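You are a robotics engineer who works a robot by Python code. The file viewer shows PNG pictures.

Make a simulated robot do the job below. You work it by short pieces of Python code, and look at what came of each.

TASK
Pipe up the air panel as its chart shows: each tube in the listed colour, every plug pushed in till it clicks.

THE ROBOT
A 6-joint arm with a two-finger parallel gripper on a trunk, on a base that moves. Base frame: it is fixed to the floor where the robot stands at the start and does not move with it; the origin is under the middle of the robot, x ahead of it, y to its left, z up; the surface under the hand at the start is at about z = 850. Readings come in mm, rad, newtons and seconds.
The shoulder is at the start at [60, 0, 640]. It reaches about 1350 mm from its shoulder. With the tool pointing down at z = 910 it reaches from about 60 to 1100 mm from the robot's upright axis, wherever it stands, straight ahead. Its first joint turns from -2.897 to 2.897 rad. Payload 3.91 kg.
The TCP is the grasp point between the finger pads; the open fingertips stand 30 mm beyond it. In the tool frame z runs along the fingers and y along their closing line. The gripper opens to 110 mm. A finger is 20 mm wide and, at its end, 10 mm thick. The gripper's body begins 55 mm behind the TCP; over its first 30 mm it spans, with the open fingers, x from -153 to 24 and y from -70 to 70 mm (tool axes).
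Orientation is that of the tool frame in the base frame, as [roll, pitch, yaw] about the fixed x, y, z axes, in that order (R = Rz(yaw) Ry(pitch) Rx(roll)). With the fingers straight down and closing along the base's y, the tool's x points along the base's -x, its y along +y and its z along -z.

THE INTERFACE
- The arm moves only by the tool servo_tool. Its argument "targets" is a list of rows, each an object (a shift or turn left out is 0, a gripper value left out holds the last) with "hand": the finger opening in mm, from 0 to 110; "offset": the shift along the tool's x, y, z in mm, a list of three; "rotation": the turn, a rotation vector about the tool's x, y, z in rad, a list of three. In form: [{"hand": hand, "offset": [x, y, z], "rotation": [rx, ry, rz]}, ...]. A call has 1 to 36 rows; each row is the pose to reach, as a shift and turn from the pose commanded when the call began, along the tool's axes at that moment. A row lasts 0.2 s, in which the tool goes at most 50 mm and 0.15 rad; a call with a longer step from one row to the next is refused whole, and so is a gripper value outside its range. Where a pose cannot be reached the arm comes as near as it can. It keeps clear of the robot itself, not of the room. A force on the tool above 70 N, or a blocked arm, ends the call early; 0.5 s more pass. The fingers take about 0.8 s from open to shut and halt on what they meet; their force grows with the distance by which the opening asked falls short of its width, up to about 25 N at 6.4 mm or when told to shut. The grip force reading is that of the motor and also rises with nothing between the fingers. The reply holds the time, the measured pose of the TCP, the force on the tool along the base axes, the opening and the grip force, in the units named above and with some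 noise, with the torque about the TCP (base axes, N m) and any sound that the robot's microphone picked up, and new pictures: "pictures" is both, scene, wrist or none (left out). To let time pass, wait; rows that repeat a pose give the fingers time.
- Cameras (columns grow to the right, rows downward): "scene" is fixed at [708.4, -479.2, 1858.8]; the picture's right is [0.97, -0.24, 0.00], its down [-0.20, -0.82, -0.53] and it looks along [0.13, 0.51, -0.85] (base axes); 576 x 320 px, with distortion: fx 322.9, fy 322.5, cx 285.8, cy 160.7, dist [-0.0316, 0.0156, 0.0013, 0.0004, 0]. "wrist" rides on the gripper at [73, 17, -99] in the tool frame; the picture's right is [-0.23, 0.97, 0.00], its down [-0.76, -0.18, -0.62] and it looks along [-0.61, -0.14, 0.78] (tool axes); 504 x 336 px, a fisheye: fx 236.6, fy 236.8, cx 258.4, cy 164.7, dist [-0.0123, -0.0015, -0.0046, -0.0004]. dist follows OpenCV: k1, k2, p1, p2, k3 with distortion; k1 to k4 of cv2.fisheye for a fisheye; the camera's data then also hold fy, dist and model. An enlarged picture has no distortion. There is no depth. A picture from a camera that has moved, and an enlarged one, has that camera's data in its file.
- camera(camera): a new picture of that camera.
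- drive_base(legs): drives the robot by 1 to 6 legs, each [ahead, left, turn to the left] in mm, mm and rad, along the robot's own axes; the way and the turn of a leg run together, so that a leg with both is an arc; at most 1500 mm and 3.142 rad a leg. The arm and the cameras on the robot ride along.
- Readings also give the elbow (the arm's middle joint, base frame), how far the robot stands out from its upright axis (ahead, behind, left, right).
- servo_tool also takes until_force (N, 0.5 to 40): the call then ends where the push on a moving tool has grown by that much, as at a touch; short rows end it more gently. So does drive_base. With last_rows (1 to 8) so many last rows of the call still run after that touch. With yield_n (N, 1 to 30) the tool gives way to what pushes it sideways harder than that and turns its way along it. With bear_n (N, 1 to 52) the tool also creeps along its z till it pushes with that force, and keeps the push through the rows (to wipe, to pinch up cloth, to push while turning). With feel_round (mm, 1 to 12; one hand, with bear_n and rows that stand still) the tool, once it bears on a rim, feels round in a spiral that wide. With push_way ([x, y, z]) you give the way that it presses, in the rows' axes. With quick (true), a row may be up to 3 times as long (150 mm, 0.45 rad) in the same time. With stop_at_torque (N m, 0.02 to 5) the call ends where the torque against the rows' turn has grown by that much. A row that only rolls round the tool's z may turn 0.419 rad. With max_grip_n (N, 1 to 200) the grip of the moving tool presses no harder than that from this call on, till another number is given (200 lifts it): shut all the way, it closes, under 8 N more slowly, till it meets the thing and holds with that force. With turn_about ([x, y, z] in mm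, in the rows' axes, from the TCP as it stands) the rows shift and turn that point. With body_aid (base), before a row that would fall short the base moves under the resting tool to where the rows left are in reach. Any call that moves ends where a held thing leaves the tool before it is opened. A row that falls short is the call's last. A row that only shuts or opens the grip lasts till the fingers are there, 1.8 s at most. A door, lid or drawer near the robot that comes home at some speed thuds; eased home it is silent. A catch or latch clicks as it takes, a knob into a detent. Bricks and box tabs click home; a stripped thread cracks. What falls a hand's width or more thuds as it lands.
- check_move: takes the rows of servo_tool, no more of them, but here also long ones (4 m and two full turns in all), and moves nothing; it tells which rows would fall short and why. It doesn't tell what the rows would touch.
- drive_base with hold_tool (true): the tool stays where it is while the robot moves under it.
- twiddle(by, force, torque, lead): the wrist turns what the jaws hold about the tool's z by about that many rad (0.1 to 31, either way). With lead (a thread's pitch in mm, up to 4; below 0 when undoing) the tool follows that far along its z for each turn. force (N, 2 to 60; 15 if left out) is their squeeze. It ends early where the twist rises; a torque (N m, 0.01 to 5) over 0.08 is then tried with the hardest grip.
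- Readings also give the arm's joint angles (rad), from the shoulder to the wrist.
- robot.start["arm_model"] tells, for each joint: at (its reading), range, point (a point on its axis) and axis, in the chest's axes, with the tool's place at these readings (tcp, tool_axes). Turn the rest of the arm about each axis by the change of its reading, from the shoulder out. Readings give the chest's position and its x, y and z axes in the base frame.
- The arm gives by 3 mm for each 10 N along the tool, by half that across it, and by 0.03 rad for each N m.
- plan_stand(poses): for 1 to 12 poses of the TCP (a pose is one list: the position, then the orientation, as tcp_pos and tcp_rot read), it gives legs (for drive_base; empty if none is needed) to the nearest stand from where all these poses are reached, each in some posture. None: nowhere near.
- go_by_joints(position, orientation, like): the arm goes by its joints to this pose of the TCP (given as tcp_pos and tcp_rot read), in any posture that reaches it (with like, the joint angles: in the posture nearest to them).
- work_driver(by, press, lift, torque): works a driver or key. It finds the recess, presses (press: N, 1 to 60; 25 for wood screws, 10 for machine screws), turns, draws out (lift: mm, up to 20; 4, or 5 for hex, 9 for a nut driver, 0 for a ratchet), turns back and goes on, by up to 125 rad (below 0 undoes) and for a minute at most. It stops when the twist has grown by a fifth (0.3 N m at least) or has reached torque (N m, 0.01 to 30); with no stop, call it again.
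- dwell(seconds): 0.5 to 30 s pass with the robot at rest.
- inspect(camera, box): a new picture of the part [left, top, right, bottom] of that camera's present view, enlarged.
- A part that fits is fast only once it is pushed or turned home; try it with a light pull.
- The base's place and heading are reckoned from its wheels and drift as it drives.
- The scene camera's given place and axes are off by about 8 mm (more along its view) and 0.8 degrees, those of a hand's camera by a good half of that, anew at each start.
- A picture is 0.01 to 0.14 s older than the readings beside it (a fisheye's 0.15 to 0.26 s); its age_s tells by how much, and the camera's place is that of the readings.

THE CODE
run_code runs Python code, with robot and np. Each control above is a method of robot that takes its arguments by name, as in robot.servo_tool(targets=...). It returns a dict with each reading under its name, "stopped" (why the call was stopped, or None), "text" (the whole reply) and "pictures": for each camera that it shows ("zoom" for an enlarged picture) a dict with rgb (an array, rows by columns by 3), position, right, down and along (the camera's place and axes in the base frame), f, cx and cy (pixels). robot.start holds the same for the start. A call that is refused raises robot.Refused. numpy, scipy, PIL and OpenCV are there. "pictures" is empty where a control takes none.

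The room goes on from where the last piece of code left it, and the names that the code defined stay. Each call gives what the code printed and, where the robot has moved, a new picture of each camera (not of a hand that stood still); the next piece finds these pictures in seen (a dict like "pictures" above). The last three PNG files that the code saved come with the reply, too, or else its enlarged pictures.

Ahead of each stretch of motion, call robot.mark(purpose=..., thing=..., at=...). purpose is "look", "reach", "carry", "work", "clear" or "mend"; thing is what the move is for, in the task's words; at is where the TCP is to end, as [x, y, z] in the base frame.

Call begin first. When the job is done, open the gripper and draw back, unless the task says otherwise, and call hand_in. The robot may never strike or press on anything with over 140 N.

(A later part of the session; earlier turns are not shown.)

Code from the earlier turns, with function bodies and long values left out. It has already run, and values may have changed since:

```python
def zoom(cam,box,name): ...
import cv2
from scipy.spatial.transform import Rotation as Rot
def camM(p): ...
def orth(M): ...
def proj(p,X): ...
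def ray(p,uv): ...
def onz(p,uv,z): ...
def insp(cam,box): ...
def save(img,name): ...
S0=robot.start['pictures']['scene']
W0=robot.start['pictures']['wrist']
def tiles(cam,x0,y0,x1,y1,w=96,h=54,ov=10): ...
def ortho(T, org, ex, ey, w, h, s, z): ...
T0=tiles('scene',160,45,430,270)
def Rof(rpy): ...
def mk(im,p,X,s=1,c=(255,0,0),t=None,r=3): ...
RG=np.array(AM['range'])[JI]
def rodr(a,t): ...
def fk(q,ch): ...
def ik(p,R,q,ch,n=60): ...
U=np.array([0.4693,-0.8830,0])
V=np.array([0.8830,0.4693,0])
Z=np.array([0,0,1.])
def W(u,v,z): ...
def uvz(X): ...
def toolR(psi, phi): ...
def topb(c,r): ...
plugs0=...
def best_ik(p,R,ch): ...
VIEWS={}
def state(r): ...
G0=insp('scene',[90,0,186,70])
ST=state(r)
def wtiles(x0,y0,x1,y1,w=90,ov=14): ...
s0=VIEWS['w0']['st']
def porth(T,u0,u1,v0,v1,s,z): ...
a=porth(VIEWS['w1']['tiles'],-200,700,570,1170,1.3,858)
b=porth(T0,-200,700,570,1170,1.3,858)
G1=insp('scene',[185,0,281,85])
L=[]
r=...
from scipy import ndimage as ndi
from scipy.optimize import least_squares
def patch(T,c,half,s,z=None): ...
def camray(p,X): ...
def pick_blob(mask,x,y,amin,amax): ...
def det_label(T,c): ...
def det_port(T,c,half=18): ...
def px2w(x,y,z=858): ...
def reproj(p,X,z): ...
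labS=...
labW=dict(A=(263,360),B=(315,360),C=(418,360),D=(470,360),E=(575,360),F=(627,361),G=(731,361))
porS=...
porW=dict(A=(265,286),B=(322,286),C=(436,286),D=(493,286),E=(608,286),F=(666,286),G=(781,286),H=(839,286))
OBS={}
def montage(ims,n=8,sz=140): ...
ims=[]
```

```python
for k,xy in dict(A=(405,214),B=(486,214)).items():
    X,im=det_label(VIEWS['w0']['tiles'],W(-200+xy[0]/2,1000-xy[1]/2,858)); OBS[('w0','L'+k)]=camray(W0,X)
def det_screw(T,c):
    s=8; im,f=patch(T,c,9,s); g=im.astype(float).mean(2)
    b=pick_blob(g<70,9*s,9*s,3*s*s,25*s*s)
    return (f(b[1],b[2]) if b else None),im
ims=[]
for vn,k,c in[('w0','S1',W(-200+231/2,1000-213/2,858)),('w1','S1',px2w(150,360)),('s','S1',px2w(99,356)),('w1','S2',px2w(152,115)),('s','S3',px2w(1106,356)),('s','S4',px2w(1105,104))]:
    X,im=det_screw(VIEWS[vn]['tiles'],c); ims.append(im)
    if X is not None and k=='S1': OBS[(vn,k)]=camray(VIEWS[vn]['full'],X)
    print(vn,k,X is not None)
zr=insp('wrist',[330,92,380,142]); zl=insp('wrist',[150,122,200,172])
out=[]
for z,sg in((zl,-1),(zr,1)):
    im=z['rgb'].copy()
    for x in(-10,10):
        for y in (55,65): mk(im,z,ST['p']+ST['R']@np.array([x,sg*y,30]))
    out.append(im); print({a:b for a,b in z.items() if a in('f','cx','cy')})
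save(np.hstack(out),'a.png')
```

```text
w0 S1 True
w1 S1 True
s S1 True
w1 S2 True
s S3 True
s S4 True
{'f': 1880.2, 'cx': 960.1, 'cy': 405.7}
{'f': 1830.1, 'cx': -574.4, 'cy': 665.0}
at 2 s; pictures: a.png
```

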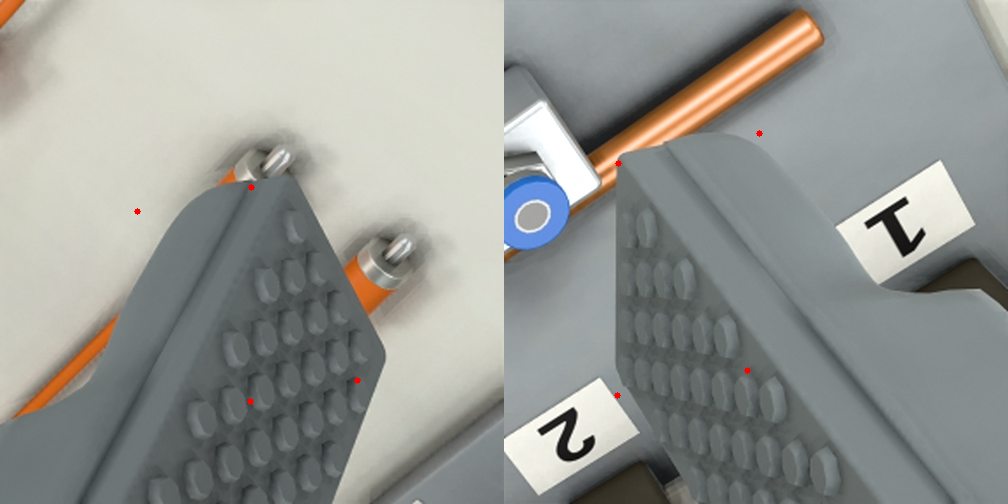

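```python
def cray(p,uv): return orth(camM(p))@ray(p,uv)
FOBS=[(np.array([10,-55,30.]),cray(zl,(290,174))),(np.array([-10,-55,30.]),cray(zl,(387,354))),(np.array([10,55,30.]),cray(zr,(113,151))),(np.array([-10,55,30.]),cray(zr,(112,372)))]
HG=[]  # given camera pose in the read tool frame
def addHG(st,p): HG.append((st['R'].T@(p['position']-st['p']),st['R'].T@orth(camM(p)).T))
for v in('w0','w1'): addHG(VIEWS[v]['st'],VIEWS[v]['full'])
def Hgiven(): return np.mean([h[0] for h in HG],0),orth(np.mean([h[1] for h in HG],0))
def rv(v): return Rot.from_rotvec(v).as_matrix()
def toolpose(st,p):
    # mean of the TCP reading and of the pose that the camera's data imply
    ht,hR=Hgiven(); R2=orth(camM(p)).T@hR.T; R=orth(st['R']+R2)
    return (st['p']+p['position']-R2@ht)/2,R
CAL={}
def ba(verbose=True):
    ht,hR=Hgiven()
    wv=sorted({v for v,k in OBS if v!='s'}); keys=sorted({k for v,k in OBS})
    TPs={v:toolpose(VIEWS[v]['st'],VIEWS[v]['full']) for v in wv}
    sR=orth(camM(S0)).T; sp=np.array(S0['position'])
    X0=[]
    for k in keys:
        if 'pts' in CAL and k in CAL['pts']: X0.append(CAL['pts'][k]); continue
        zz=905 if k[0]=='P' else 858
        v=[v for v,kk in OBS if kk==k][0]; p=VIEWS[v]['full']; d=orth(camM(p)).T@OBS[(v,k)]
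        X0.append(p['position']+d*(zz-p['position'][2])/d[2])
    n0=12+6*len(wv)
    x0=np.r_[np.zeros(n0),np.ravel(X0)]
    ki={k:i for i,k in enumerate(keys)}
    groups=[[k for k in keys if k[0]=='L'],['P'+c for c in 'ABCDEFGH'],['P'+c for c in '12345678'],['PJ','PK']]
    def unpack(x):
        cams={'s':(sp+x[:3],sR@rv(x[3:6]))}
        t=ht+x[6:9]; R=hR@rv(x[9:12])
        for i,v in enumerate(wv):
            d=x[12+6*i:18+6*i]; p,Rt=TPs[v]; p=p+d[:3]; Rt=rv(d[3:])@Rt
            cams[v]=(p+Rt@t,Rt@R)
        return cams,t,R,x[n0:].reshape(-1,3)
    ol=list(OBS.items())
    def res(x,show=False):
        cams,t,R,X=unpack(x); r=[]
        for (v,k),d in ol:
            c=cams[v][1].T@(X[ki[k]]-cams[v][0]); n=np.linalg.norm(c)
            e=np.cross(c/n,d)*n; sg=0.12+n*(0.0002 if v=='s' else 0.0006)
            r.append(e/sg)
            if show and np.linalg.norm(e)>0.6: print('  res',v,k,round(np.linalg.norm(e),2))
        for P,d in FOBS:
            c=R.T@(P-t); e=np.cross(c,d); r.append(e/0.5)
            if show: print('  finger',round(np.linalg.norm(e),2),end='')
        r+= [x[:3]/10,x[3:6]/0.012,x[6:9]/4,x[9:12]/0.007]
        for i,v in enumerate(wv):
            d=x[12+6*i:18+6*i]
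            r+=[d[:3]/(np.array([3,3,.6]) if v=='w0' else 0.6),d[3:]/(np.array([.001,.001,.003]) if v=='w0' else 0.0012)]
        for g in groups:
            zz=np.array([X[ki[k],2] for k in g if k in ki]); r.append((zz-zz.mean())/0.1)
        for k in('PJ','P9','P10'): r.append([(X[ki[k],2]-905)/15])
        for a in 'J K 9 10 1 2 3 4 5 6 7 8'.split():   # a port stands behind its label
            if 'L'+a in ki and 'P'+a in ki: r.append([(X[ki['P'+a]]-X[ki['L'+a]])@CAL.get('U',U)/1.5])
        for k in keys:
            if k[0]=='S': r.append([(X[ki[k],2]-860)/10])
        return np.concatenate(r)
    s=least_squares(res,x0,loss='soft_l1',x_scale=np.r_[np.tile([1,1,1,.002,.002,.002],2+len(wv)),np.ones(3*len(keys))])
    cams,t,R,X=unpack(s.x)
    CAL.update(pts={k:X[i] for k,i in ki.items()},scene=cams['s'],he=(t,R),cams=cams)
    if verbose:
        res(s.x,True); print('\ncost',s.cost,len(s.fun)); print('scene',s.x[:3],np.degrees(s.x[3:6]),'he',t,s.x[6:9],np.degrees(s.x[9:12]))
        for i,v in enumerate(wv): print(v,s.x[12+6*i:15+6*i],s.x[15+6*i:18+6*i]*1000)
    return s
s=ba()
for k,X in CAL['pts'].items(): print(k,uvz(X))
save(np.zeros((8,8,3),np.uint8),'n.png')
```

```text
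finger 0.4  finger 0.46  finger 0.18  finger 0.18
cost 4.171300393953382 294
scene [ 7.6  -2.01 -8.61] [-0.54  0.38  0.38] he [  76.57   15.4  -102.89] [ 0.71 -2.6  -3.57] [0.06 0.5  0.22]
w0 [-0.58  0.17 -0.04] [ 0.04  0.07 -0.19]
w1 [0.   0.   0.06] [ 0.18 -0.07  0.06]
L1 [ -63.71 1015.01  859.24]
L10 [ 629.66 1008.58  859.24]
L2 [  26.85 1015.14  859.23]
L3 [  86.82 1014.82  859.24]
L4 [ 177.05 1014.33  859.23]
L5 [ 237.02 1014.03  859.23]
L6 [ 327.25 1013.63  859.23]
L7 [ 387.39 1013.54  859.24]
L8 [ 477.63 1013.12  859.24]
L9 [ 557.59 1008.75  859.24]
LA [  1.01 895.14 859.24]
LB [ 41.23 894.98 859.24]
LC [121.32 894.62 859.23]
LD [161.51 894.42 859.23]
LE [241.54 894.09 859.24]
LF [281.7  893.99 859.24]
LG [361.76 893.73 859.24]
LH [401.93 893.61 859.24]
LJ [522.06 892.94 859.24]
LK [572.15 892.68 859.24]
P1 [ -63.41 1051.16  907.96]
P10 [ 629.61 1045.34  905.74]
P2 [  26.88 1050.62  907.96]
P3 [  86.97 1050.33  907.96]
P4 [ 177.13 1049.82  907.97]
P5 [ 237.11 1049.64  907.96]
P6 [ 327.31 1049.18  907.96]
P7 [ 387.55 1049.02  907.96]
P8 [ 477.63 1048.62  907.96]
P9 [ 557.52 1045.03  906.62]
PA [  1.32 930.53 898.08]
PB [ 41.4  930.35 898.09]
PC [121.52 930.01 898.08]
PD [161.6  929.79 898.09]
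PE [241.76 929.38 898.09]
PF [281.79 929.24 898.09]
PG [362.08 929.08 898.09]
PH [402.15 928.94 898.09]
PJ [522.22 928.2  897.99]
PK [572.28 928.02 897.99]
S1 [-87.05 893.36 862.47]
at 2 s; pictures: n.png
```

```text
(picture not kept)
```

```python
def setcam(p,pos,R):
    q=dict(p); q['position']=np.array(pos); q['right'],q['down'],q['along']=R.T; return q
def fixs(p): return setcam(p,*CAL['scene'])
def fixw(p,st):
    tp,tR=toolpose(st,p); t,R=CAL['he']; return setcam(p,tp+tR@t,tR@R)
def fixv(vn,p): return setcam(p,*CAL['cams'][vn])
TS=[fixs(p) for p in T0]; TW=[fixv('w1',p) for p in VIEWS['w1']['tiles']]
def grid(im,u0,v1,s,step=10):
    im=im.copy(); h,w=im.shape[:2]
    for u in np.arange(np.ceil(u0/step)*step,u0+w/s,step):
        x=int(round((u-u0)*s)); cv2.line(im,(x,0),(x,8),(255,0,255),1); cv2.putText(im,str(int(u)),(x-10,20),0,0.35,(255,0,255),1,cv2.LINE_AA)
    for v in np.arange(np.floor(v1/step)*step,v1-h/s,-step):
        y=int(round((v1-v)*s)); cv2.line(im,(0,y),(8,y),(255,0,255),1); cv2.putText(im,str(int(v)),(10,y+4),0,0.35,(255,0,255),1,cv2.LINE_AA)
    return im
def gorth(T,u0,u1,v0,v1,s,z,step=10): return grid(porth(T,u0,u1,v0,v1,s,z),u0,v1,s,step)
a=gorth(TS,390,470,690,760,7,858); b=gorth(TW,390,470,690,760,7,858)
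save(np.hstack([a,b]),'a.png')
# lamp outline on planes of the tool
def toolplane(T,p,R,y,s=4):
    xs=np.arange(60,-180,-1/s); zs=np.arange(-200,40,1/s); xx,zz=np.meshgrid(xs,zs)
    X=p+np.stack([xx,np.full_like(xx,y),zz],-1)@R.T
    uv=proj(T,X).astype(np.float32); im=cv2.remap(T['rgb'],uv[...,0],uv[...,1],cv2.INTER_CUBIC)
    for x in range(60,-180,-20): cv2.putText(im,str(x),(int((60-x)*s)-8,12),0,0.35,(255,0,255),1); cv2.line(im,(int((60-x)*s),14),(int((60-x)*s),22),(255,0,255),1)
    for z in range(-180,40,20): cv2.putText(im,str(z),(10,int((z+200)*s)+4),0,0.35,(255,0,255),1); cv2.line(im,(0,int((z+200)*s)),(8,int((z+200)*s)),(255,0,255),1)
    return im
tp,tR=toolpose(ST,VIEWS['w1']['full'])
def tri(rays):
    A=np.zeros((3,3));b=np.zeros(3)
    for o,d in rays: M=np.eye(3)-np.outer(d,d); A+=M; b+=M@o
    X=np.linalg.solve(A,b); return X,[round(float(np.linalg.norm(np.cross(X-o,d))),2) for o,d in rays]
def trayT(p,uv,tp,tR): return tR.T@(p['position']-tp),tR.T@ray(p,uv)
tp0,tR0=toolpose(s0,W0)
for n,u0,u1 in[('bolt',(313,26),(307,72)),('low corner',(408,145),(373,172)),('out corner',(448,115),(409,148)),('rim',(461,111),(414,139)),('box corner',(277,145),(267,168))]:
    print(n,tri([trayT(fixs(G0),u0,tp0,tR0),trayT(fixs(G1),u1,tp,tR)]))
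save(toolplane(fixs(G1),tp,tR,-15,3),'b.png')
save(gorth(TS,-200,760,1000,1400,1.0,852,50),'c.png')
```

```text
bolt (array([ -87.24,  -17.07, -135.24]), [0.03, 0.03])
low corner (array([-123.47,  -55.89,  -69.95]), [0.01, 0.01])
out corner (array([-153.6 ,  -50.74,  -82.85]), [0.55, 0.55])
rim (array([-160.93,  -32.73,  -74.17]), [1.09, 1.09])
box corner (array([-44.29, -49.82, -82.07]), [1.81, 1.81])
at 2 s; pictures: a.png, b.png, c.png
```

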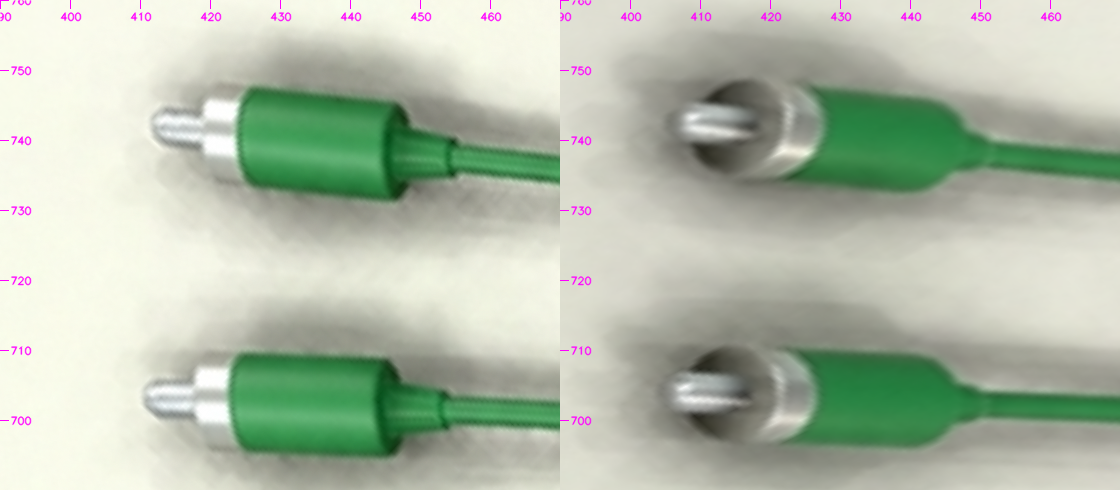

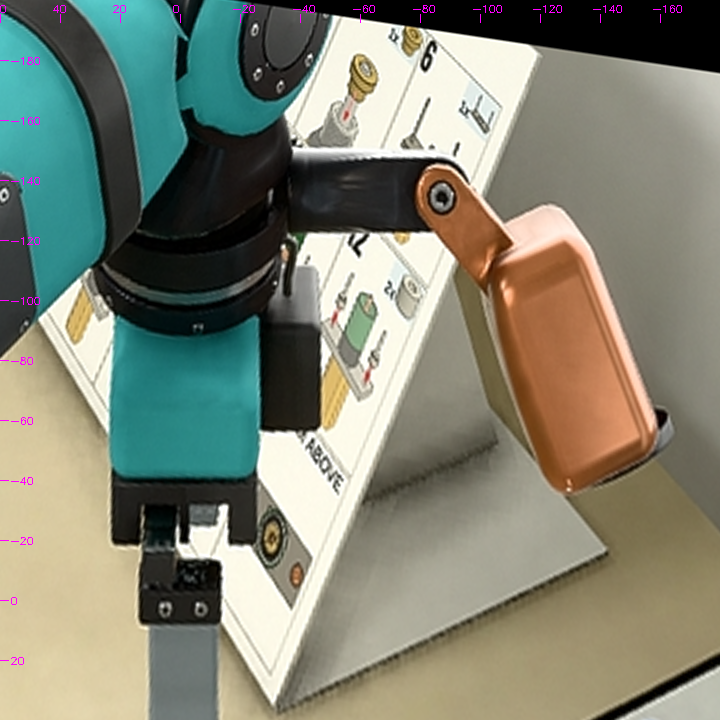

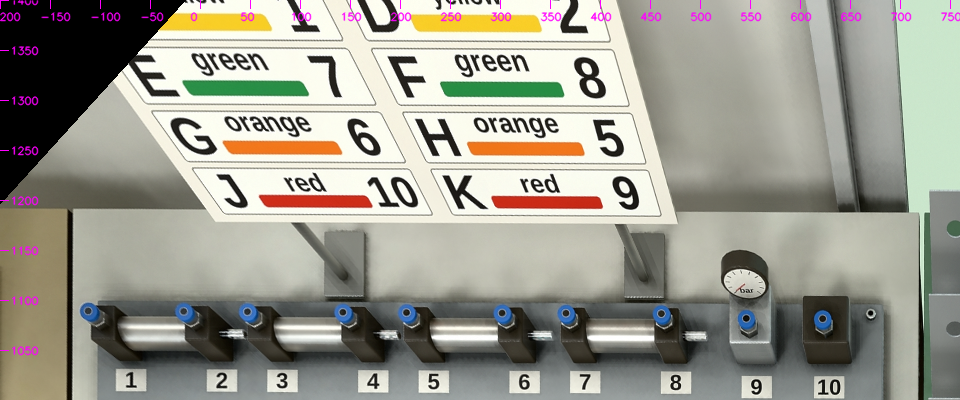

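```python
from scipy.interpolate import CubicSpline, PchipInterpolator
from scipy.optimize import minimize
ZT=851.0
def PORT(k): return CAL['pts']['P'+k]
# ---------- world boxes in (u,v,z): lo,hi
def boxes():
    B={'table':([-130,580,700],[720,1190,ZT]),'panel':([-97,877,ZT],[680,1100,859.5]),'valves':([-16,915,ZT],[447,950,884]),'jk':([505,908,ZT],[600,948,884]),
       'cyl':([-78,1033,ZT],[515,1067,894]),'reg':([535,1025,ZT],[655,1075,892]),'gauge':([535,1068,ZT],[580,1100,955]),'left':([-900,580,700],[-135,1190,875]),'studs':([735,560,700],[1300,1200,1030]),'wall':([-900,1190,0],[1300,1400,2000])}
    for k,X in CAL['pts'].items():
        if k[0]=='P':
            c=uvz(X); B[k]=([c[0]-8,c[1]-8,ZT],[c[0]+8,c[1]+8,c[2]+(34 if k[1:] in DONE else 0)])
    return B
DONE={}
def gpts(g):
    P={}
    P['finger']=[(x,s*(g/2+t),z) for x in(-10,10) for s in(-1,1) for t,z in((0,30),(10,30),(17,8),(20,-30))]
    P['body']=[(x,y,z) for x in(-24,24) for y in np.linspace(-70,70,15) for z in(-55,-80,-105)]+[(-46,y,z) for y in(-35,-17,0,17,35) for z in(-75,-125)]
    P['lamp']=[(x,y,z) for y in np.linspace(-56,56,13) for x,z in((-123,-70),(-138,-73),(-154,-79),(-141,-112),(-128,-145),(-103,-130),(-113,-100))]
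    P['cam']=[(76.6,15.4,-102.9)]
    P['wrist']=[(r*np.cos(a),r*np.sin(a),z) for a in np.arange(0,6.28,.4) for r,z in((36,-115),(45,-160),(68,-205))]
    return {k:np.array(v,float) for k,v in P.items()}
def clearance(p,R,g,q=None,skip=()):
    B=boxes(); names=[k for k in B if k not in skip]; lo=np.array([B[k][0] for k in names]); hi=np.array([B[k][1] for k in names]); out={}
    P={k:(p+v@R.T,0) for k,v in gpts(g).items()}
    if q is not None:
        pt=fk(q,ST['ch'])[3]; P['forearm']=(np.linspace(pt[3],pt[4],6),62)
    for k,(X,rad) in P.items():
        X=uvz(X); d=np.maximum(lo[None]-X[:,None],X[:,None]-hi[None])
        sd=np.linalg.norm(np.maximum(d,0),axis=2)+np.minimum(d.max(2),0)-rad
        i=np.unravel_index(sd.argmin(),sd.shape); best=(sd[i],names[i[1]])
        dc=np.stack([np.maximum(78-X[:,0],X[:,0]-508),(1108+0.176*(X[:,2]-941)-X[:,1])*.985,np.maximum(938-X[:,2],X[:,2]-1260)],1)
        sc=(np.linalg.norm(np.maximum(dc,0),axis=1)+np.minimum(dc.max(1),0)).min()-rad
        if sc<best[0]: best=(sc,'chart')
        out[k]=best
    return out
def angles(R):
    y=uvz(R[:,1]); psi=np.degrees(np.arctan2(y[1],y[0]))+90
    h=U*np.cos(np.radians(psi))+V*np.sin(np.radians(psi))
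    return psi,np.degrees(np.arctan2(-R[:,2]@h,-R[2,2]))
def grip_geom(phi,c=1.0):
    f=np.radians(phi); n=np.array([np.sin(f),0,np.cos(f)]); sg=1 if phi>0 else -1
    a=np.array([-np.cos(f),0,np.sin(f)])*sg
    C=np.array([10.*sg,0,30]); nn=n@C-(7-c)
    e1=(nn-n[0]*C[0])/n[2]; e2=(nn-n[2]*30)/n[0]
    mid=(a@np.array([C[0],0,e1])+a@np.array([e2,0,30]))/2
    return a*(mid+2.2)+n*nn,a,n     # plug centre, pin direction, and 'down at pick-up' in the tool frame
GP,GA,GN=grip_geom(55)
def upd(r):
    global ST
    ST=state(r)
    pw=r.get('pictures',{}).get('wrist')
    if pw is not None:
        addHG(ST,pw); ST['p0'],ST['R0']=ST['p'],ST['R']; ST['p'],ST['R']=toolpose(ST,pw); ST['w']=pw
    return ST
def here(G=None):
    G=GP if G is None else G
    psi,phi=angles(ST['R']); az=ST['q'][5]
    return uvz(ST['p']+ST['R']@G),psi,phi
def plan(keys,G=None,vmax=46,wmax=0.14,psi0=None,ease=(3,3),gap0=None):
    """keys: (u,v,z,psi,phi,gap) of the point G of the tool; a smooth curve from where it is now"""
    G=GP if G is None else G
    g,psi,phi=here(G)
    ref=keys[0][3] if psi0 is None else psi0
    psi+=360*round((ref-psi)/360)
    K=np.array([np.r_[g,psi,phi,GAP if gap0 is None else gap0]]+[np.array(k,float) for k in keys])
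    Rres=Rot.from_matrix(toolR(psi,phi).T@ST['R']).as_rotvec()
    d=np.maximum(np.linalg.norm(np.diff(K[:,:3],axis=0),axis=1)/vmax,np.radians(np.linalg.norm(np.diff(K[:,3:5],axis=0),axis=1))/wmax)
    t=np.r_[0,np.cumsum(np.maximum(d,1e-3)**0.7)]
    sp=PchipInterpolator(t,K); tt=np.linspace(0,t[-1],400); D=sp(tt)
    def pose(k,f):
        R=toolR(k[3],k[4])@rv(Rres*(1-f)); return W(*k[:3])-R@G,R
    PS=[pose(k,x/t[-1]) for k,x in zip(D,tt)]
    c=np.r_[0,np.cumsum([max(np.linalg.norm(b[0]-a[0])/vmax,np.linalg.norm(Rot.from_matrix(a[1].T@b[1]).as_rotvec())/wmax,1e-7) for a,b in zip(PS,PS[1:])])]
    n=1
    while True:
        w=np.array([min(1,(i+1)/ease[0],(n-i)/ease[1]) for i in range(n)])
        if w.sum()>=c[-1]: break
        n+=1
    ts=np.interp(np.cumsum(w)/w.sum()*c[-1],c,tt)
    return [pose(sp(x),x/t[-1])+(float(np.clip(sp(x)[5],0,110)),) for x in ts]
def rows_of(P):
    return [dict(hand=round(g,1),offset=[float(x) for x in ST['R'].T@(p-ST['p'])],rotation=[float(x) for x in Rot.from_matrix(ST['R'].T@R).as_rotvec()]) for p,R,g in P]
def check(P,skip=(),held=False,show=True):
    q=ST['q']; worst={}; mg=9; dq=0; Q=[]
    for i,(p,R,g) in enumerate(P):
        q2,e=ik(p,R,q,ST['ch']); dq=max(dq,np.abs(q2-q).max()); q=q2; Q.append(q)
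        mg=min(mg,(q-RG[:,0]).min(),(RG[:,1]-q).min(),9 if e<1e-3 else -9)
        for k,(d,n) in clearance(p,R,14 if held else g,q,skip).items():
            if k not in worst or d<worst[k][0]: worst[k]=(round(float(d),1),n,i)
    if show: print(len(P),'rows; joint margin',round(mg,2),'max dq',round(dq,2),'min|q5|',round(float(np.abs(np.array(Q)[:,4]).min()),2),'end q',q,worst)
    return mg,worst
GAP=110
def run(P,pics='both',**kw):
    global GAP
    r=robot.servo_tool(targets=rows_of(P),pictures=pics,**kw); upd(r); GAP=P[-1][2]
    g,psi,phi=here()
    extra=[l for l in r['text'].split('\n') if not l.startswith(('tcp_','ft_force','wrist_torque','finger_gap','gripper_force','joint ang','elbow','robot x','stands','chest','time'))]
    print('t',r['time'],'G',g,'psi %.1f phi %.1f'%(psi,phi),'gap',r['finger_gap'],r['gripper_force'],'F',uvz(ST['F']),'T',uvz(ST['T']),'stop',r['stopped'],extra)
    return r
# ---------- plug model: cylinders along the pin direction, from the centre of the body
PARTS=[(-13,8,7.0,1),(8,13,6.9,2),(13,21.5,2.7,2),(-21,-13,3.0,1)]
def cast(o,D,c,a):
    best=np.full(len(D),np.inf); lab=np.zeros(len(D),int); oc=o-c
    da=D@a; oa=oc@a; Dp=D-da[:,None]*a; op=oc-oa*a
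    A=(Dp**2).sum(1); B=Dp@op
    for s0_,s1_,r,l in PARTS:
        disc=B*B-A*(op@op-r*r); ok=disc>0; sq=np.sqrt(np.maximum(disc,0))
        t1=(-B-sq)/A; t2=(-B+sq)/A; ta=(s0_-oa)/da; tb=(s1_-oa)/da
        lo=np.maximum(t1,np.minimum(ta,tb)); hi=np.minimum(t2,np.maximum(ta,tb)); hit=ok&(lo<hi)&(lo<best)
        best[hit]=lo[hit]; lab[hit]=l
    return lab,best
HUE=dict(red=0,orange=9,yellow=24,green=68,blue=108)
def cmask(im,col):
    h=cv2.cvtColor(im,cv2.COLOR_RGB2HSV).astype(float); dh=np.abs((h[...,0]-HUE[col]+90)%180-90)
    return np.clip((h[...,1]-70)/70,0,1)*(dh<(20 if col in('green','blue') else 9))*(h[...,2]>35)
def vcam(p,X,half=30,s=5):
    """resample picture p into a small pinhole view centred on X, s px per mm there"""
    o=np.asarray(p['position'],float); z=X-o; d=np.linalg.norm(z); z/=d
    x=p['right']-z*(p['right']@z); x/=np.linalg.norm(x); y=np.cross(z,x); n=int(2*half*s)
    jj,ii=np.meshgrid(np.arange(n)-(n-1)/2,np.arange(n)-(n-1)/2); Xs=X+(jj[...,None]*x+ii[...,None]*y)/s
    uv=proj(p,Xs).astype(np.float32); im=cv2.remap(p['rgb'],uv[...,0],uv[...,1],cv2.INTER_CUBIC)
    D=(Xs-o).reshape(-1,3); D/=np.linalg.norm(D,axis=1)[:,None]
    return dict(rgb=im,position=o,right=x,down=y,along=z,f=d*s,cx=(n-1)/2,cy=(n-1)/2,D=D,s=s)
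def look(cam,X,half=30,s=5):
    full=fixs(S0) if cam=='scene' else fixw(ST['w'],dict(p=ST['p0'],R=ST['R0']))
    uv=proj(full,X); d=np.linalg.norm(X-full['position']); h=max(half*full['f']/d*1.35,12); H,Wd=full['rgb'].shape[:2]
    box=[max(0,uv[0]-h),max(0,uv[1]-h),min(Wd,uv[0]+h+1),min(H,uv[1]+h+1)]
    z=insp(cam,box); z=setcam(z,full['position'],orth(camM(full)).T)
    return vcam(z,X,half,s)
def pdir(hd,pitch=0):
    h=np.radians(hd); t=np.radians(pitch); return (U*np.cos(h)+V*np.sin(h))*np.cos(t)+Z*np.sin(t)
def overlay(v,c,a):
    n=v['rgb'].shape[0]; lab=cast(v['position'],v['D'],c,a)[0].reshape(n,n); im=v['rgb'].copy()
    e=(lab!=np.roll(lab,1,0))|(lab!=np.roll(lab,1,1)); im[e]=(255,0,255); return im
def fit_plug(views,col,c,hd,free=(0,1,3),pitch=0):
    Ms=[cmask(v['rgb'],col).ravel() for v in views]
    x0=np.r_[uvz(c),hd,pitch]; sc=np.array([1,1,1,4,4.])
    def full(y): x=x0.copy(); x[list(free)]+=y*sc[list(free)]; return x
    def cost(y):
        x=full(y); t=0
        for v,M in zip(views,Ms):
            lab=cast(v['position'],v['D'],W(*x[:3]),pdir(x[3],x[4]))[0]
            t+=((0.5-M)[lab==1].sum()+0.5*M[lab==2].sum())/v['s']**2
        return t
    y=np.zeros(len(free))
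    for st in(3,0.8):
        y=minimize(cost,y,method='Nelder-Mead',options=dict(initial_simplex=np.vstack([y,y+st*np.eye(len(y))]),xatol=.03,fatol=.03)).x
    return full(y),cost(y)
ST['w']=VIEWS['w1']['full']; ST['p0'],ST['R0']=ST['p'],ST['R']; ST['p'],ST['R']=toolpose(ST,ST['w'])
COL=dict(red='red',yel='yellow',blu='blue',or1='orange',or2='orange',gr1='green',gr2='green')
PL={}; ims=[]
for n,(c,t) in plugs0.items():
    c=topb(*c); a=uvz(topb(*t)-c); hd=np.degrees(np.arctan2(a[1],a[0]))
    c[2]=856; X=onz(fixs(S0),proj(S0,c),858); v=look('scene',X,30,3)
    x,cs=fit_plug([v],COL[n[:3]],X,hd); PL[n]=x; ims.append(overlay(v,W(*x[:3]),pdir(x[3]))); print(n,x[:4],round(cs))
save(montage(ims,7,180),'a.png')
print(GP,GA,here())
x=PL['or2b']; ps=x[3]-180 if x[3]>0 else x[3]+180
P=plan([(x[0]-20,x[1],1010,ps-25,42,40),(x[0],x[1],858+55,ps,55,28)],psi0=-118); check(P)
print(robot.check_move(targets=rows_of(P))['text'])
```

```text
redL1 [ -54.17  677.12  858.   -137.89] -170
redL2 [   1.96  646.95  858.   -102.62] -161
yel1a [180.45 807.85 858.    28.98] -156
yel1b [189.94 783.32 858.    25.76] -155
yel2a [ -2.63 808.25 858.   142.03] -163
yel2b [-18.11 768.26 858.   142.68] -156
blu1a [  54.19  675.96  858.   -159.76] -159
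blu1b [  71.1   631.35  858.   -158.84] -162
or1a [331.16 716.77 858.    -0.36] -148
or1b [342.17 676.51 858.    -0.73] -146
or2a [303.77 824.52 858.   183.01] -176
or2b [305.77 786.66 858.   182.82] -176
blu2a [455.22 647.24 858.     5.4 ] -146
blu2b [458.75 609.61 858.     5.55] -147
gr1a [434.36 739.39 858.   174.63] -149
gr1b [433.29 702.06 858.   177.48] -150
redRa [538.1  813.28 858.    94.37] -173
redRb [578.15 815.29 858.    94.51] -172
gr2a [631.96 816.98 858.    67.21] -150
gr2b [664.67 801.43 858.    66.13] -154
[ 5.08  0.   26.57] [-0.57  0.    0.82] (array([  37.39,  765.88, 1145.64]), np.float64(241.9924637703764), np.float64(-0.130207775611975))
19 rows; joint margin 0.26 max dq 0.22 min|q5| 1.22 end q [-0.11  0.11  1.87  0.85  1.65 -2.15] {'finger': (56.0, 'table', 18), 'body': (76.9, 'PG', 18), 'lamp': (192.9, 'PF', 18), 'cam': (77.7, 'table', 18), 'wrist': (117.9, 'table', 18), 'forearm': (135.6, 'PJ', 18)}
every row is in reach
at 2 s; pictures: scene, wrist, a.png
```

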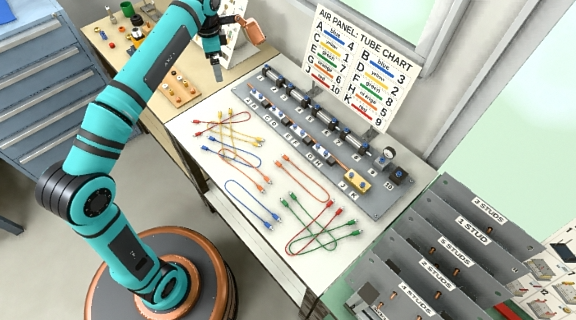

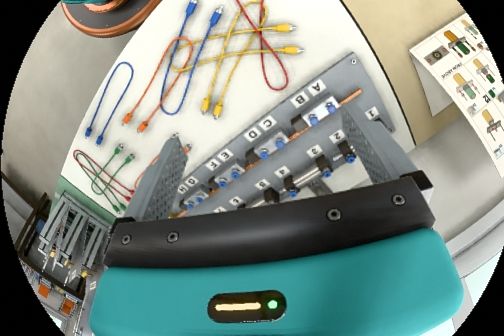

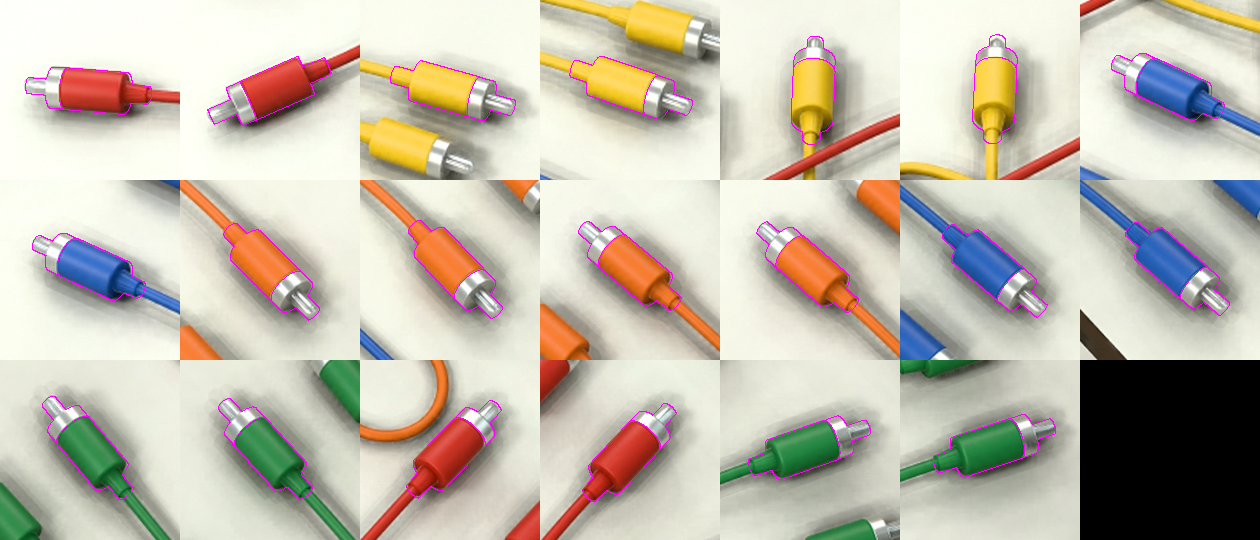

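```python
PARTS[0]=(-12.4,8,7.0,1); PARTS[3]=(-20.4,-12.4,2.8,1)
def tcp_of(u,v,z,psi,phi,G=None): return [round(float(t),1) for t in W(u,v,z)-toolR(psi,phi)@(GP if G is None else G)]
robot.mark(purpose='reach',thing='orange tube, first plug',at=tcp_of(x[0],x[1],858,ps,55))
r=run(P)
print('target',x[:2],913,ps)
def add_view(name,keys,show=True):
    st=dict(p=ST['p0'],R=ST['R0']); full=fixw(ST['w'],st); ims=[]; VIEWS[name]=dict(st=st,full=ST['w'])
    for k in keys:
        X=CAL['pts'][k]; uv=proj(full,X)
        if not(15<uv[0]<489 and 15<uv[1]<321): continue
        v=look('wrist',X,30,6)
        if k[0]=='P': Y,im,d=det_port([v],X,12)
        else: Y,im=det_label([v],X)
        ims.append(im)
        if Y is not None and np.linalg.norm(Y-X)<8:
            OBS[(name,k)]=camray(full,Y); print(k,uvz(Y-X)[:2],end='; ')
        else: print(k,'miss',end='; ')
    if show and ims: save(montage(ims,8,120),'v.png')
add_view('w2',['PA','PB','PC','PD','PE','PF','PG','P1','P2','P3','P4','P5','P6'])
vw=look('wrist',W(*x[:3]),30,6); vs=look('scene',W(*x[:3]),30,6)
save(np.hstack([overlay(vw,W(*x[:3]),pdir(x[3])),vs['rgb']]),'a.png')
```

```text
t 7.3 G [303.84 785.78 913.57] psi 2.8 phi 55.0 gap 28.5 0.1 F [0.63 0.12 0.2 ] T [0.   0.02 0.  ] stop None ["joints allow a turn about the tool's z of: [5.061, -0.873]"]
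target [305.77 786.66] 913 2.820453778806808
PA miss; PB miss; PC miss; PD miss; PE miss; PF miss; PG miss; P1 miss; P2 miss; P3 miss; P4 miss; P5 miss;
at 7 s; pictures: scene, wrist, v.png, a.png
```

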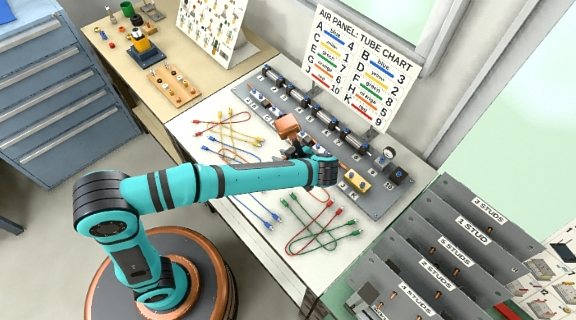

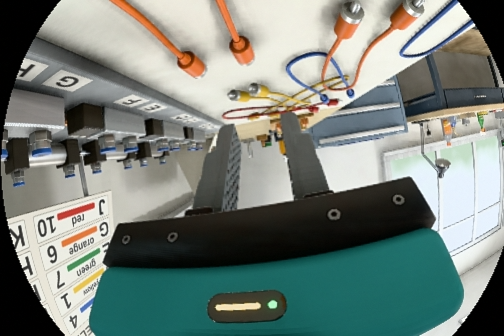

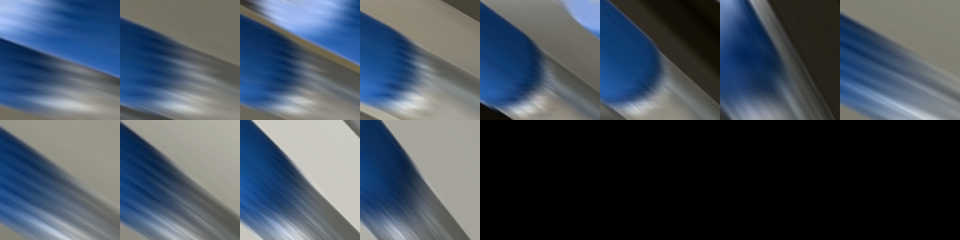

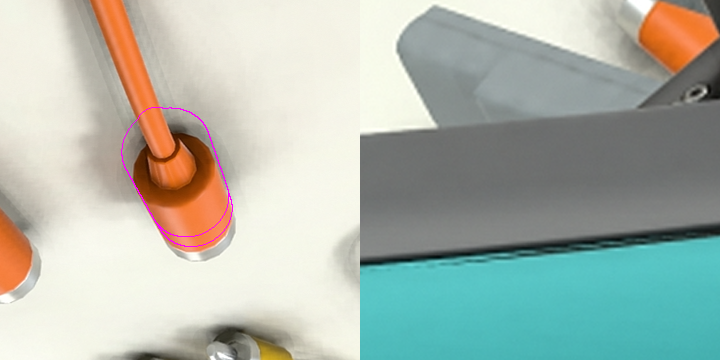

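```python
def fit_ray(v,col,c,a,parts=None,wneg=0.5):
    global PARTS
    old=PARTS
    if parts: PARTS=parts
    M=cmask(v['rgb'],col).ravel()
    def cost(y):
        lab=cast(v['position'],v['D'],c+y[0]*v['right']+y[1]*v['down'],a)[0]
        return ((0.5-M)[lab==1].sum()+wneg*M[lab==2].sum())/v['s']**2
    y=np.zeros(2)
    for st in(3,.6): y=minimize(cost,y,method='Nelder-Mead',options=dict(initial_simplex=np.vstack([y,y+st*np.eye(2)]),xatol=.02,fatol=.02)).x
    X=c+y[0]*v['right']+y[1]*v['down']; im=overlay(v,X,a); PARTS=old
    return X,y,im
RING=[(-5,0,8,1)]
ims=[]; full=fixw(ST['w'],VIEWS['w2']['st'])
for k in ['PA','PC','PE','PF','PG','P1','P3','P4','P5']:
    v=look('wrist',CAL['pts'][k],18,5); X,y,im=fit_ray(v,'blue',CAL['pts'][k],Z,RING); ims.append(im); print(k,y); VIEWS['w2'][k]=X
for n in ['or2a','or2b','or1a','or1b','yel1a','yel1b','blu1a']:
    x_=PL[n]; v=look('wrist',W(*x_[:3]),24,4); X,y,im=fit_ray(v,COL[n[:3]],W(*x_[:3]),pdir(x_[3])); ims.append(im); print(n,y); VIEWS['w2'][n]=X
save(montage(ims,6,190),'a.png')
```

```text
PA [-7.85  4.17]
PC [-12.24   3.91]
PE [6.51 4.58]
PF [6.83 4.75]
PG [7.85 4.61]
P1 [6.07 3.76]
P3 [6.89 3.98]
P4 [7.41 3.86]
P5 [7.86 3.56]
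or2a [2.56 2.26]
or2b [0.84 2.69]
or1a [-2.    4.74]
or1b [-3.52  5.24]
yel1a [1.19 1.03]
yel1b [0.59 1.87]
blu1a [-1.85  1.26]
at 7 s; pictures: a.png
```

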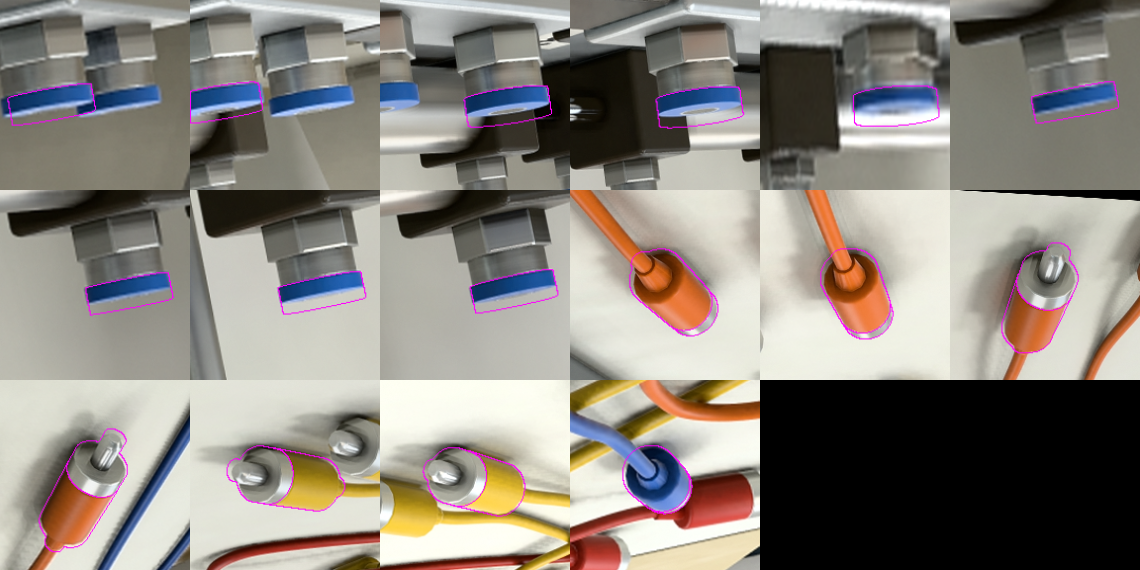

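```python
RING=[(-3,0,8,1)]
ims=[]
for k in ['PE','PF','P1','P3','P4','P5']:
    X0_=VIEWS['w2'][k]; v=look('wrist',X0_,14,7); X,y,im=fit_ray(v,'blue',X0_,Z,RING); ims.append(im); OBS[('w2',k)]=camray(full,X)
for n in ['or2a','or2b','or1a','or1b','yel1a','yel1b']:
    OBS[('w2','G'+n)]=camray(full,VIEWS['w2'][n])
def tile_view(vn,X,half=24,s=4):
    T=[fixv(vn,t) for t in VIEWS[vn]['tiles']]
    def mg(t):
        uv=proj(t,X); H,Wd=t['rgb'].shape[:2]; return min(uv[0],uv[1],Wd-uv[0],H-uv[1])
    t=max(T,key=mg); return vcam(t,X,half,s),mg(t)
for vn,names in[('s',list(PL)),('w1',['yel1a','yel1b','yel2a','yel2b','blu1a','blu1b','or1a','or1b','blu2a','blu2b','gr1a','gr1b']),('w0',['redL1','redL2','yel2a','yel2b','blu1a'])]:
    for n in names:
        x_=PL[n]; v,m=tile_view(vn,W(*x_[:3]))
        X,y,im=fit_ray(v,COL[n[:3]],W(*x_[:3]),pdir(x_[3]))
        if m<25: print('edge',vn,n,m); continue
        if vn!='s': ims.append(im); print(vn,n,y,end='; ')
        OBS[(vn,'G'+n)]=camray(fixv(vn,VIEWS[vn]['full']),X)
save(montage(ims,8,140),'a.png')
import inspect as _i
def ba(verbose=True,intr=False):
    ht,hR=Hgiven()
    wv=sorted({v for v,k in OBS if v!='s'}); keys=sorted({k for v,k in OBS})
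    TPs={v:toolpose(VIEWS[v]['st'],VIEWS[v]['full']) for v in wv}
    sR=orth(camM(S0)).T; sp=np.array(S0['position'])
    X0=[]
    for k in keys:
        if k in CAL['pts']: X0.append(CAL['pts'][k]); continue
        X0.append(W(*PL[k[1:]][:3]))
    n0=14+6*len(wv); x0=np.r_[np.zeros(n0),np.ravel(X0)]; ki={k:i for i,k in enumerate(keys)}
    groups=[([k for k in keys if k[0]=='L'],.1),(['P'+c for c in 'ABCDEFGHJK'],.1),(['P'+c for c in '12345678'],.1),([k for k in keys if k[0]=='G'],.4)]
    def unpack(x):
        cams={'s':(sp+x[:3],sR@rv(x[3:6]))}; t=ht+x[6:9]; R=hR@rv(x[9:12])
        for i,v in enumerate(wv):
            d=x[12+6*i:18+6*i]; p,Rt=TPs[v]; p=p+d[:3]; Rt=rv(d[3:])@Rt; cams[v]=(p+Rt@t,Rt@R)
        return cams,t,R,x[n0:].reshape(-1,3)
    ol=list(OBS.items()); vn=['s']+wv
    ov=np.array([vn.index(v) for (v,k),d in ol]); ok=np.array([ki[k] for (v,k),d in ol]); od=np.array([d for _,d in ol])
    base=np.array([0.4 if k[0]=='G' else 0.12 for (v,k),d in ol])
    fP=np.array([P for P,d in FOBS]); fd=np.array([d for P,d in FOBS])
    def scale(d,e):
        th=np.arccos(d[:,2]); t2=th*(1+e); s_=np.sin(t2)/np.maximum(np.sin(th),1e-9); return np.c_[d[:,0]*s_,d[:,1]*s_,np.cos(t2)]
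    def res(x,show=False):
        cams,t,R,X=unpack(x); cp=np.array([cams[v][0] for v in vn])[ov]; cR=np.array([cams[v][1] for v in vn])[ov]
        c=np.einsum('nji,nj->ni',cR,X[ok]-cp); n=np.linalg.norm(c,axis=1)
        e=np.cross(c,scale(od,np.where(ov==0,x[n0-2],x[n0-1]))); r=[(e/(base+n*np.where(ov==0,.0002,.0006))[:,None]).ravel()]
        ef=np.cross((fP-t)@R,scale(fd,x[n0-1])); r.append(ef.ravel()/FS)
        if show:
            print([(v,k,round(float(m),1)) for ((v,k),d),m in zip(ol,np.linalg.norm(e,axis=1)) if m>0.7]); print('fingers',np.linalg.norm(ef,axis=1))
        r+=[x[:3]/10,x[3:6]/0.012,x[6:9]/5,x[9:12]/0.007,x[n0-2:n0]/(0.02 if intr else 1e-5)]
        for i,v in enumerate(wv):
            d=x[12+6*i:18+6*i]; r+=[d[:3]/(np.array([3,3,.6]) if v=='w0' else 0.6),d[3:]/(np.array([.001,.001,.003]) if v=='w0' else 0.0012)]
        for g,sg in groups:
            zz=np.array([X[ki[k],2] for k in g if k in ki]); r.append((zz-zz.mean())/sg)
        for k in('P9','P10'): r.append([(X[ki[k],2]-905)/15])
        ud=X[ki['LK']]-X[ki['LA']]; ud/=np.linalg.norm(ud)
        r.append([(X[ki['P'+a]]-X[ki['L'+a]])@ud/0.3 for a in 'A B C D E F G H J K 9 10 1 2 3 4 5 6 7 8'.split()])
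        r.append([(X[ki['S1'],2]-860)/10])
        return np.concatenate(r)
    s=least_squares(res,x0,loss='soft_l1',x_scale=np.r_[np.tile([1,1,1,.002,.002,.002],2+len(wv)),.002,.002,np.ones(3*len(keys))],max_nfev=60)
    cams,t,R,X=unpack(s.x)
    if not intr: CAL.update(pts={k:X[i] for k,i in ki.items()},scene=cams['s'],he=(t,R),cams=cams)
    if verbose:
        res(s.x,True); print('cost',s.cost,len(s.fun),'intr',s.x[n0-2:n0]*100); print('scene',s.x[:3],np.degrees(s.x[3:6]),'he',t,s.x[6:9],np.degrees(s.x[9:12]))
        for i,v in enumerate(wv): print(v,s.x[12+6*i:15+6*i],s.x[15+6*i:18+6*i]*1000)
        print({k:uvz(X[ki[k]]) for k in('LA','PA','PG','PK','P1','P6','P8','P9','P10','Gor2b')})
FS=0.5
print(); ba(intr=True); ba()
```

```text
w1 yel1a [ 3.73 -2.62]; w1 yel1b [ 3.92 -2.56]; w1 yel2a [ 2.92 -2.06]; w1 yel2b [ 2.82 -1.51]; w1 blu1a [ 3.5  -1.88]; w1 blu1b [ 3.97 -1.72]; w1 or1a [ 3.53 -2.58]; w1 or1b [ 3.63 -2.49]; w1 blu2a [ 3.29 -2.62]; w1 blu2b [ 3.31 -2.5 ]; w1 gr1a [ 3.57 -2.53]; w1 gr1b [ 3.22 -2.46]; w0 redL1 [ 3.1  -3.07]; w0 redL2 [ 3.5  -3.37]; w0 yel2a [ 3.69 -3.44]; w0 yel2b [ 3.19 -2.63]; w0 blu1a [ 3.21 -3.45]; 
[]
fingers [0.46 0.4  0.16 0.28]
cost 7.760431476962457 476 intr [-1.18 -0.02]
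scene [ 3.65 -0.37 -4.65] [-0.45  0.35  0.3 ] he [  76.62   15.46 -103.22] [ 1.96 -2.59 -3.96] [0.08 0.56 0.15]
w0 [ 1.54 -0.76 -0.17] [-0.01  0.09 -1.22]
w1 [-0.39  0.32 -0.25] [0.37 0.25 0.13]
w2 [ 0.29 -0.28  0.48] [ 0.4   0.   -0.03]
{'LA': array([ -0.2 , 892.02, 863.8 ]), 'PA': array([ -0.02, 926.95, 902.18]), 'PG': array([356.28, 926.02, 902.18]), 'PK': array([564.37, 925.14, 902.18]), 'P1': array([ -63.84, 1045.75,  911.96]), 'P6': array([ 321.81, 1044.6 ,  911.97]), 'P8': array([ 470.46, 1044.28,  911.97]), 'P9': array([ 549.57, 1040.43,  911.22]), 'P10': array([ 620.81, 1040.82,  910.33]), 'Gor2b': array([298.78, 786.86, 858.28])}
[]
fingers [0.46 0.42 0.16 0.3 ]
cost 8.84481464027176 476 intr [-0.  0.]
scene [  4.88   8.17 -15.04] [-0.54  0.4   0.28] he [  76.71   15.35 -103.3 ] [ 2.05 -2.7  -4.04] [0.08 0.59 0.15]
w0 [ 1.15 -0.75 -0.16] [-0.    0.09 -1.07]
w1 [-0.48  0.27 -0.2 ] [0.58 0.22 0.31]
w2 [ 0.37 -0.26  0.4 ] [ 0.34  0.02 -0.3 ]
{'LA': array([ -0.44, 892.13, 863.58]), 'PA': array([ -0.27, 927.09, 902.07]), 'PG': array([356.29, 926.22, 902.07]), 'PK': array([564.3 , 925.44, 902.07]), 'P1': array([ -64.45, 1046.21,  911.88]), 'P6': array([ 321.86, 1044.95,  911.89]), 'P8': array([ 470.54, 1044.67,  911.89]), 'P9': array([ 549.73, 1040.61,  911.54]), 'P10': array([ 621.02, 1040.85,  910.95]), 'Gor2b': array([298.83, 786.97, 858.15])}
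at 7 s; pictures: a.png
```

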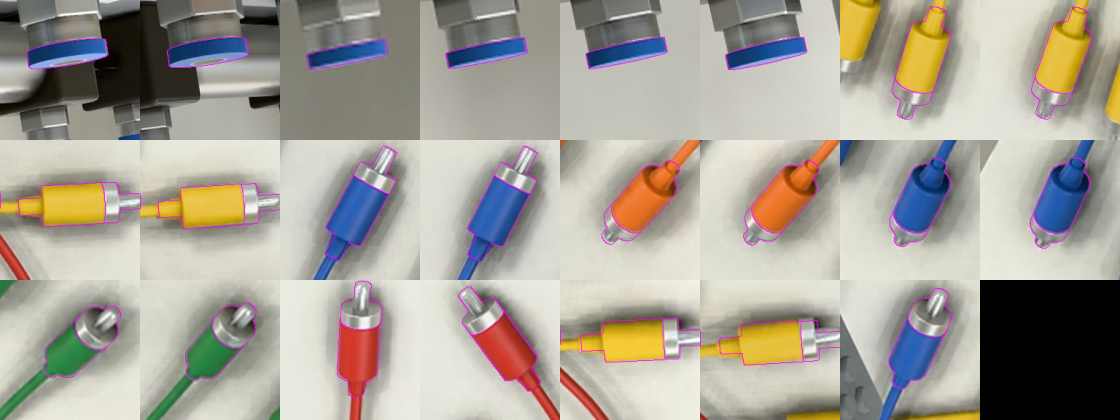

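```python
def refresh():
    for n in PL:
        if 'G'+n in CAL['pts']: PL[n][:3]=uvz(CAL['pts']['G'+n])
refresh()
def boxes():
    c={k[1:]:uvz(X) for k,X in CAL['pts'].items() if k[0]=='P'}; vv=c['E'][1]; vc=c['5'][1]; zv=c['E'][2]; zc=c['5'][2]
    B={'table':([-130,578,700],[715,1186,ZT]),'panel':([-97,873,ZT],[672,1096,864]),'valves':([-16,vv-14,ZT],[c['H'][0]+45,vv+21,zv-14]),'jk':([c['J'][0]-17,vv-20,ZT],[c['K'][0]+28,vv+20,zv-14]),
       'cyl':([-78,vc-17,ZT],[c['8'][0]+38,vc+17,zc-14]),'reg':([c['9'][0]-22,vc-25,ZT],[c['10'][0]+25,vc+25,zc-14]),'gauge':([c['9'][0]-23,vc+18,ZT],[c['9'][0]+23,vc+50,960]),'left':([-900,580,700],[-135,1190,875]),'studs':([728,560,700],[1300,1200,1030]),'wall':([-900,1186,0],[1300,1400,2000])}
    for k,X in c.items(): B['P'+k]=([X[0]-8,X[1]-8,ZT],[X[0]+8,X[1]+8,X[2]+(34 if k in DONE else 0)])
    return B
x=PL['or2b']; print(x)
P=plan([(x[0],x[1],x[2]+6,2.8,55,28)],vmax=22,ease=(2,2)); check(P)
r=run(P,'wrist')
vw=look('wrist',W(*x[:3]),24,8); X,y,im=fit_ray(vw,'orange',W(*x[:3]),pdir(x[3])); print(y,uvz(X)); save(im,'a.png')
```

```text
[298.83 786.97 858.15 182.82   0.  ]
4 rows; joint margin 0.37 max dq 0.02 min|q5| 1.59 end q [-0.12  0.13  1.94  0.85  1.59 -2.21] {'finger': (7.2, 'table', 3), 'body': (33.8, 'panel', 3), 'lamp': (144.5, 'PF', 3), 'cam': (28.8, 'table', 3), 'wrist': (69.0, 'table', 3), 'forearm': (88.2, 'table', 3)}
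t 8.7 G [300.57 785.93 864.05] psi 2.8 phi 55.1 gap 28.5 0.0 F [-0.05 -0.31  0.1 ] T [ 0.02  0.01 -0.02] stop None ["joints allow a turn about the tool's z of: [5.061, -0.698]"]
[-0.65 -2.51] [299.18 787.04 855.59]
at 9 s; pictures: scene, wrist, a.png
```

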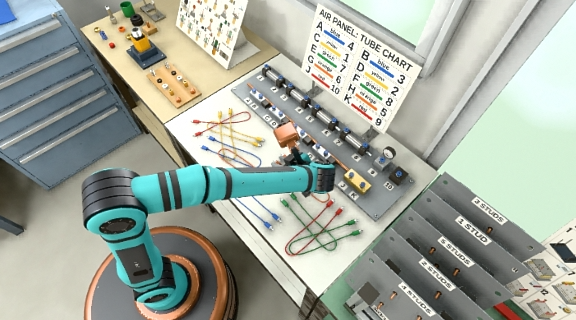

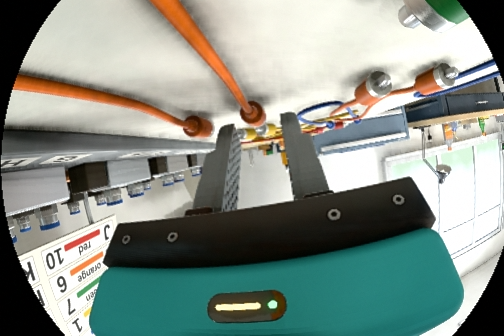

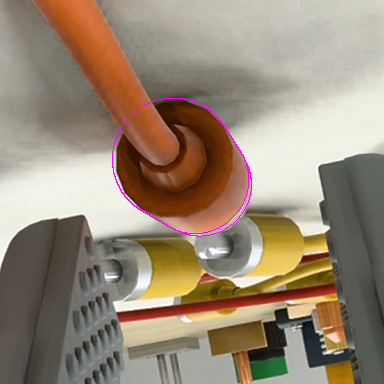

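```python
print(uvz(ST['p0']+ST['R0']@GP),uvz(ST['p']+ST['R']@GP),ST['w']['age_s'])
def fkG(st):
    p,R=fk(st['q'],st['ch'])[:2]; return uvz(p+R@GP)
print('fk',fkG(ST))
for i in range(3):
    r=robot.dwell(seconds=0.5); r['pictures']=robot.camera(camera='wrist')['pictures']; upd(r)
    vw=look('wrist',W(*x[:3]),24,6); X,y,im=fit_ray(vw,'orange',W(*x[:3]),pdir(x[3]))
    full=fixw(ST['w'],dict(p=ST['p0'],R=ST['R0']))
    print(r['time'],'tcp',uvz(ST['p0']+ST['R0']@GP),'mean',uvz(ST['p']+ST['R']@GP),'fk',fkG(ST),'plug in tool',ST['R'].T@(X-ST['p']),np.array(angles(ST['R0'])))
print(np.array([h[0] for h in HG]))
save(im,'a.png')
```

```text
[301.59 785.29 863.82] [300.57 785.93 864.05] 0.206
fk [301.84 783.51 865.7 ]
9.2 tcp [301.55 785.2  864.02] mean [300.73 785.69 864.22] fk [301.83 783.49 865.75] plug in tool [10.27 -1.   32.27] [ 2.76 55.06]
9.7 tcp [301.55 785.2  864.12] mean [300.87 785.61 864.24] fk [301.83 783.49 865.75] plug in tool [10.2  -1.08 32.38] [ 2.76 55.06]
10.2 tcp [301.55 785.2  864.12] mean [300.96 785.55 864.23] fk [301.83 783.49 865.75] plug in tool [10.14 -1.07 32.46] [ 2.76 55.06]
[[  76.71   17.89 -100.48]
 [  75.01   18.1   -98.18]
 [  72.25   18.16  -99.13]
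 [  72.64   16.18  -97.46]
 [  72.56   16.18  -97.52]
 [  72.64   16.18  -97.46]
 [  72.64   16.18  -97.46]]
at 10 s; pictures: scene, wrist, a.png
```

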